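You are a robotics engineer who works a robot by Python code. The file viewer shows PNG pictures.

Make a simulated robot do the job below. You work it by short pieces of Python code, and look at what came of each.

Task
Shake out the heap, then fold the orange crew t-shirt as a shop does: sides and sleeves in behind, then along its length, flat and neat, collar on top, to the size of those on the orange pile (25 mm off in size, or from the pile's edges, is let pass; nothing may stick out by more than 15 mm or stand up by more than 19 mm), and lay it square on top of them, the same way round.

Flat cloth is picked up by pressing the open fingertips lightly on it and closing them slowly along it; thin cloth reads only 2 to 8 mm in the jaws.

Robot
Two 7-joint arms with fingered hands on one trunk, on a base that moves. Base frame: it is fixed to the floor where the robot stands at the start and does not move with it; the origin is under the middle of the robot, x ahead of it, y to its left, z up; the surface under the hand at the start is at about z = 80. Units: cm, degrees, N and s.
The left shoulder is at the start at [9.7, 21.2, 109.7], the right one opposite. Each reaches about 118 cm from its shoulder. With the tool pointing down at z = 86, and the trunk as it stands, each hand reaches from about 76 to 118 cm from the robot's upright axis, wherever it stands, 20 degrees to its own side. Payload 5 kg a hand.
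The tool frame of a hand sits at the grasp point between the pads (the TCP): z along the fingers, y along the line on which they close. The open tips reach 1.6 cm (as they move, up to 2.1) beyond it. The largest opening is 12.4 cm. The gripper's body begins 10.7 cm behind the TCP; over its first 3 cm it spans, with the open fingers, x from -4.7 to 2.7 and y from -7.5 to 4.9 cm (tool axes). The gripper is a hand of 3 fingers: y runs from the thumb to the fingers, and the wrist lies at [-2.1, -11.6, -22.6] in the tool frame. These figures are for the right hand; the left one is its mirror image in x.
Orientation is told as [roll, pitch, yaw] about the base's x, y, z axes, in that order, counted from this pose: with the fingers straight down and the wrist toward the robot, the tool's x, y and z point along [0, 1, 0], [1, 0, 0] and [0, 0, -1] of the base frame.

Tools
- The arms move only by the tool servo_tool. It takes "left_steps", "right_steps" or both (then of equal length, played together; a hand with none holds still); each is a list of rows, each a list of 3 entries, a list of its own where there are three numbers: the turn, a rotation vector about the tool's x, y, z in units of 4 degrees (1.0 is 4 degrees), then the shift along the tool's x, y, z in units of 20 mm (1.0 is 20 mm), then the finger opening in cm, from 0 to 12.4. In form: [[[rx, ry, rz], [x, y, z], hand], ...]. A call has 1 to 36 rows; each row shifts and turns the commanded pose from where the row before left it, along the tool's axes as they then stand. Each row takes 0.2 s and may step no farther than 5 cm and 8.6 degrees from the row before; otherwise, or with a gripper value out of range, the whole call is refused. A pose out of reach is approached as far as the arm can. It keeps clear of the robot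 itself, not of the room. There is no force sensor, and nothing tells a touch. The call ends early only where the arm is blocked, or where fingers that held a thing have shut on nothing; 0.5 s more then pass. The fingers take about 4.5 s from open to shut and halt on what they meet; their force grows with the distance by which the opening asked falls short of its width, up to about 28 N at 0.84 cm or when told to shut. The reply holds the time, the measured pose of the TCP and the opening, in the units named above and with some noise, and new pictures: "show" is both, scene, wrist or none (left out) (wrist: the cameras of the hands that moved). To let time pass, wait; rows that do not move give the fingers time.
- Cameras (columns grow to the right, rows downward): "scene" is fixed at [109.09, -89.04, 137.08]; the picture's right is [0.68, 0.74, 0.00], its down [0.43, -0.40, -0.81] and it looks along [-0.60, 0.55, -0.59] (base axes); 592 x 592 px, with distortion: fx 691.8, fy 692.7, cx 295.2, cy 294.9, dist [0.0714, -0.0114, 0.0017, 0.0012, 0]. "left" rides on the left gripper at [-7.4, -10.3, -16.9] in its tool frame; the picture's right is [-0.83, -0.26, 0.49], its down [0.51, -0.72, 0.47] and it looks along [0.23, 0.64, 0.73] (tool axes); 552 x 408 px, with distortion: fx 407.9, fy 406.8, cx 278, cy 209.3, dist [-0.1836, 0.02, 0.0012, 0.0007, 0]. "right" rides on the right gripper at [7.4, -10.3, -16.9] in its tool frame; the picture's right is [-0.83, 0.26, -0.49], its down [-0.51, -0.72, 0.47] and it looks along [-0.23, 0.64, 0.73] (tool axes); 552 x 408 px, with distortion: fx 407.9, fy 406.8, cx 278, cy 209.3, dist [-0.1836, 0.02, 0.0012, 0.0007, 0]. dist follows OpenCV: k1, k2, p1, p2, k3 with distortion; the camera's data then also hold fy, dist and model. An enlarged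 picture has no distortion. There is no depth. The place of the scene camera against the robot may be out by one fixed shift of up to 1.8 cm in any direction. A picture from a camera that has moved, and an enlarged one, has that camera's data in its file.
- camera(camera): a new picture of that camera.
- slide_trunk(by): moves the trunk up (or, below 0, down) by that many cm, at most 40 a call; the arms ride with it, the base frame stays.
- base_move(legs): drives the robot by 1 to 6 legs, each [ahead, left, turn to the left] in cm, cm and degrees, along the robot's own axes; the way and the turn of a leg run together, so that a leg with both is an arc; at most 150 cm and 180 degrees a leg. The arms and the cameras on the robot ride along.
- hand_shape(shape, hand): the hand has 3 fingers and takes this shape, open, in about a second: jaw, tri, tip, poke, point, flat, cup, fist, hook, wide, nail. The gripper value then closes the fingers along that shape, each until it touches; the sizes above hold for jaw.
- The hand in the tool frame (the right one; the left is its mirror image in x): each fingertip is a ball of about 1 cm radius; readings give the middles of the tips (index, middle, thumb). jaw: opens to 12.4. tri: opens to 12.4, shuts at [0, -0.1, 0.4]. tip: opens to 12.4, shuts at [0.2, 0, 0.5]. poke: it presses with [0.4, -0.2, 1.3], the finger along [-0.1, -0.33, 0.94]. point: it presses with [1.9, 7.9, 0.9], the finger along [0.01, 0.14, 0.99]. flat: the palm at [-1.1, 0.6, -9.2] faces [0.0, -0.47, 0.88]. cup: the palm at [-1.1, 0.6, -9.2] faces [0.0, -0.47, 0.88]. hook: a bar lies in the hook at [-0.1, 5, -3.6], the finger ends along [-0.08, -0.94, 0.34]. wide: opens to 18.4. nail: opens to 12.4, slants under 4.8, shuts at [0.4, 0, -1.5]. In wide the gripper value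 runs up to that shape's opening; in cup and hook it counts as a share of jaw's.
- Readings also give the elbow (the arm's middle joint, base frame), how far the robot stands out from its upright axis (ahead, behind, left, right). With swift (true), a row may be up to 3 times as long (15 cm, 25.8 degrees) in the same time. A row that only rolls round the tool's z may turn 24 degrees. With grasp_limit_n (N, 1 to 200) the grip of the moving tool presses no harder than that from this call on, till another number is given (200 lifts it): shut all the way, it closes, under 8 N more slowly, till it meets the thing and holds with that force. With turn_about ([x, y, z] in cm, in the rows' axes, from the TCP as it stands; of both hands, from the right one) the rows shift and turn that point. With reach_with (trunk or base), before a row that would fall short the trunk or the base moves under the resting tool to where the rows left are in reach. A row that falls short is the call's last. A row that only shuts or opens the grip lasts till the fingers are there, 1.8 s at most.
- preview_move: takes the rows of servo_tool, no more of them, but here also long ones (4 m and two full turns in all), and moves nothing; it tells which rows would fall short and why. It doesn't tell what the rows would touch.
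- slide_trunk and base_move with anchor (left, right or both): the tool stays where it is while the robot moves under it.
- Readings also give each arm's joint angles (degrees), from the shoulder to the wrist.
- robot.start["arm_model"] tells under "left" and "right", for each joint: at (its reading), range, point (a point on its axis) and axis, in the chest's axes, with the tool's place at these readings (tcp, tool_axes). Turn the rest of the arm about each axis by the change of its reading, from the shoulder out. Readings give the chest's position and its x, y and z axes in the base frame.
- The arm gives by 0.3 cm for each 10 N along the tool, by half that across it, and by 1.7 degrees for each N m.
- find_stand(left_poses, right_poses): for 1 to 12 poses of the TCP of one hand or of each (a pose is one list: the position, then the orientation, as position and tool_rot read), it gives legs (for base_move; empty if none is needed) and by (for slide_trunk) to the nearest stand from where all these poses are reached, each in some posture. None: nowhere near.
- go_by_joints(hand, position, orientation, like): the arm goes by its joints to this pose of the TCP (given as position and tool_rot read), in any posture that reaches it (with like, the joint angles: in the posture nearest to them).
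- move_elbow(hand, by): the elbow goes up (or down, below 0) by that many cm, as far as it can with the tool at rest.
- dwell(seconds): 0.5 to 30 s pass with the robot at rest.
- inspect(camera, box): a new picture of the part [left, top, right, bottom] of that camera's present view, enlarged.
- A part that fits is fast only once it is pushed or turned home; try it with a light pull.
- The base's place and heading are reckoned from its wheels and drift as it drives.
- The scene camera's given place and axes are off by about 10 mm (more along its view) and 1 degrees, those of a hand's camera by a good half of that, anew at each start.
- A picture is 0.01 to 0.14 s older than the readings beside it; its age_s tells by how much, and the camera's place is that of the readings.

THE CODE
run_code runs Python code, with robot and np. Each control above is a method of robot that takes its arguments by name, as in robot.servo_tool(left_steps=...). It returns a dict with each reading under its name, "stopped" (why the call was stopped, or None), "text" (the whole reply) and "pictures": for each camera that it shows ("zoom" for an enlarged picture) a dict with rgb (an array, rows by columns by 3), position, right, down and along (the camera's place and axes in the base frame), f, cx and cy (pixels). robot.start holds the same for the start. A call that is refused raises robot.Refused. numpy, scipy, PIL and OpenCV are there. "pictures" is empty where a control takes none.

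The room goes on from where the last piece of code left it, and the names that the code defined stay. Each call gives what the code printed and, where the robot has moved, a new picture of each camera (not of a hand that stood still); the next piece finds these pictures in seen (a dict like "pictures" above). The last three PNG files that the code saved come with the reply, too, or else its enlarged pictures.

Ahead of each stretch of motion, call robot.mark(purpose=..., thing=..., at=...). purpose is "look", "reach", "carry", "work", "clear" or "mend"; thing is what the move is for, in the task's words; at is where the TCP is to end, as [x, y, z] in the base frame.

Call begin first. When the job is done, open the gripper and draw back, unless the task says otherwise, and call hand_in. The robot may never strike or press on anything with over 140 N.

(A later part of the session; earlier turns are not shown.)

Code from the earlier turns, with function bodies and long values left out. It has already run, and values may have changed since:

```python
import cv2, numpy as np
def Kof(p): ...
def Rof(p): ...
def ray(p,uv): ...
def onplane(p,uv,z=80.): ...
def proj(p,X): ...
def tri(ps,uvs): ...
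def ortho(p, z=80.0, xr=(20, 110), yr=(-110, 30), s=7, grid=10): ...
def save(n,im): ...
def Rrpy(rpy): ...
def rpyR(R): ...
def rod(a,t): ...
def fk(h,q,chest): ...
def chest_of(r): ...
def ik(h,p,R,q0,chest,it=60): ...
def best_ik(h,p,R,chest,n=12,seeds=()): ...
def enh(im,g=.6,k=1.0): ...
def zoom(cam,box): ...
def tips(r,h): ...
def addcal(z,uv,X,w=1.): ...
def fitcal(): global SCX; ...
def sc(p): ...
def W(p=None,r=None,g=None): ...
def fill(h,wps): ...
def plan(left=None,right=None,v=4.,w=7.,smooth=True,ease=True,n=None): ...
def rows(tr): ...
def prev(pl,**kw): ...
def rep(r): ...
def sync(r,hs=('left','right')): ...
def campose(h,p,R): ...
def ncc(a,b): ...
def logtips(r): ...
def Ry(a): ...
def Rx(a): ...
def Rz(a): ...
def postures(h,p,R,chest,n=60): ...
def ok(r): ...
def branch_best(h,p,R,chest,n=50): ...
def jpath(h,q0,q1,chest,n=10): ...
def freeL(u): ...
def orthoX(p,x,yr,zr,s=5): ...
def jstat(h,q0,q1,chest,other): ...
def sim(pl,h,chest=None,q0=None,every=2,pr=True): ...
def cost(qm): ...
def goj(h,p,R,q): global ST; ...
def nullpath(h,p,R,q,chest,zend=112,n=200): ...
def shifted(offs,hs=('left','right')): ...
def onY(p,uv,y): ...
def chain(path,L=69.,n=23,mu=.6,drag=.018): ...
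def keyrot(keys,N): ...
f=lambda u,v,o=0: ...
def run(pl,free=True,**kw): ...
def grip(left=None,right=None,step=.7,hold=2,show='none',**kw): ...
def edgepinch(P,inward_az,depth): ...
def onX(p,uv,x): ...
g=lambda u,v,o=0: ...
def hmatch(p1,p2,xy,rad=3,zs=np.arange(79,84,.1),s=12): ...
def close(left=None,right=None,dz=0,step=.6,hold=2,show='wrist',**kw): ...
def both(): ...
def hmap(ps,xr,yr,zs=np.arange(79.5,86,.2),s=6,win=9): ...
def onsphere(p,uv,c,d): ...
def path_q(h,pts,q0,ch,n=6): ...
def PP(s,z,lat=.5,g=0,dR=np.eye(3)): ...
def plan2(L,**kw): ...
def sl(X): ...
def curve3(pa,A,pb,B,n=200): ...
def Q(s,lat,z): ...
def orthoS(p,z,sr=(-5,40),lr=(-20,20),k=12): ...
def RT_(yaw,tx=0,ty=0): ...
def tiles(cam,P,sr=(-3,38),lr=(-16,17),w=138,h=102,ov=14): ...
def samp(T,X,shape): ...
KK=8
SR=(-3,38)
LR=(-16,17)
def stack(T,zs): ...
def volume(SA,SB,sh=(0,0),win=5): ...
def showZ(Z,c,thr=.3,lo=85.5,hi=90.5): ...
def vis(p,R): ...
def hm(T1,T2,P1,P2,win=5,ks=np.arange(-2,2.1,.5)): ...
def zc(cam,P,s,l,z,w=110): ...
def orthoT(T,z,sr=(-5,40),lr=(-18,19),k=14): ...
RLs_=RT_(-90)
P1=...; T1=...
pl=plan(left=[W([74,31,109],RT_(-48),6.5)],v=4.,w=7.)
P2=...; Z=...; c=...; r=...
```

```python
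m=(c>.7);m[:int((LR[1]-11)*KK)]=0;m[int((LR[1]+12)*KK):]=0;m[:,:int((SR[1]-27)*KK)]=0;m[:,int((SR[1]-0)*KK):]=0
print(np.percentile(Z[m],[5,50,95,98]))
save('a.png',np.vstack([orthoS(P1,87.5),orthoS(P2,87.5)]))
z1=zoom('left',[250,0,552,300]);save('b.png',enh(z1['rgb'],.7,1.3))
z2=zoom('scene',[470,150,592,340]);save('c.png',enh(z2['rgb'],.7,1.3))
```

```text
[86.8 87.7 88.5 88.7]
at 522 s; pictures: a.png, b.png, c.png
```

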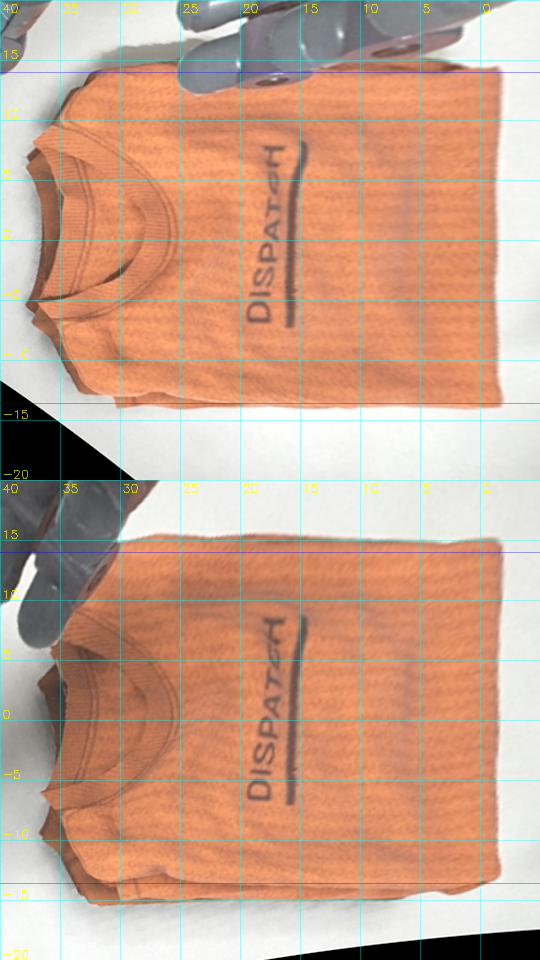

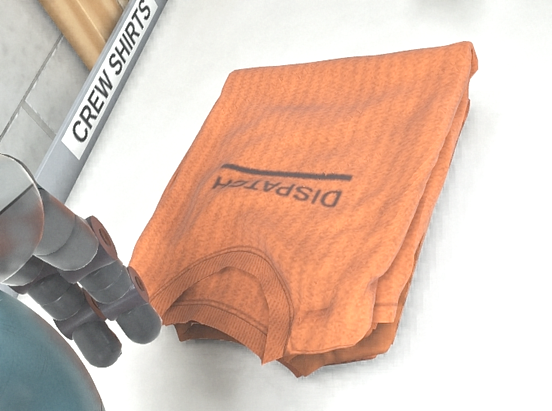

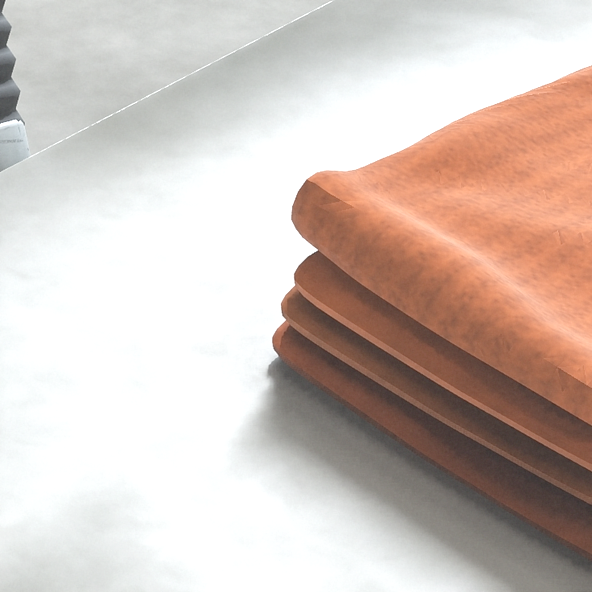

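Request:
hand_in()

```text
Handed in.
```

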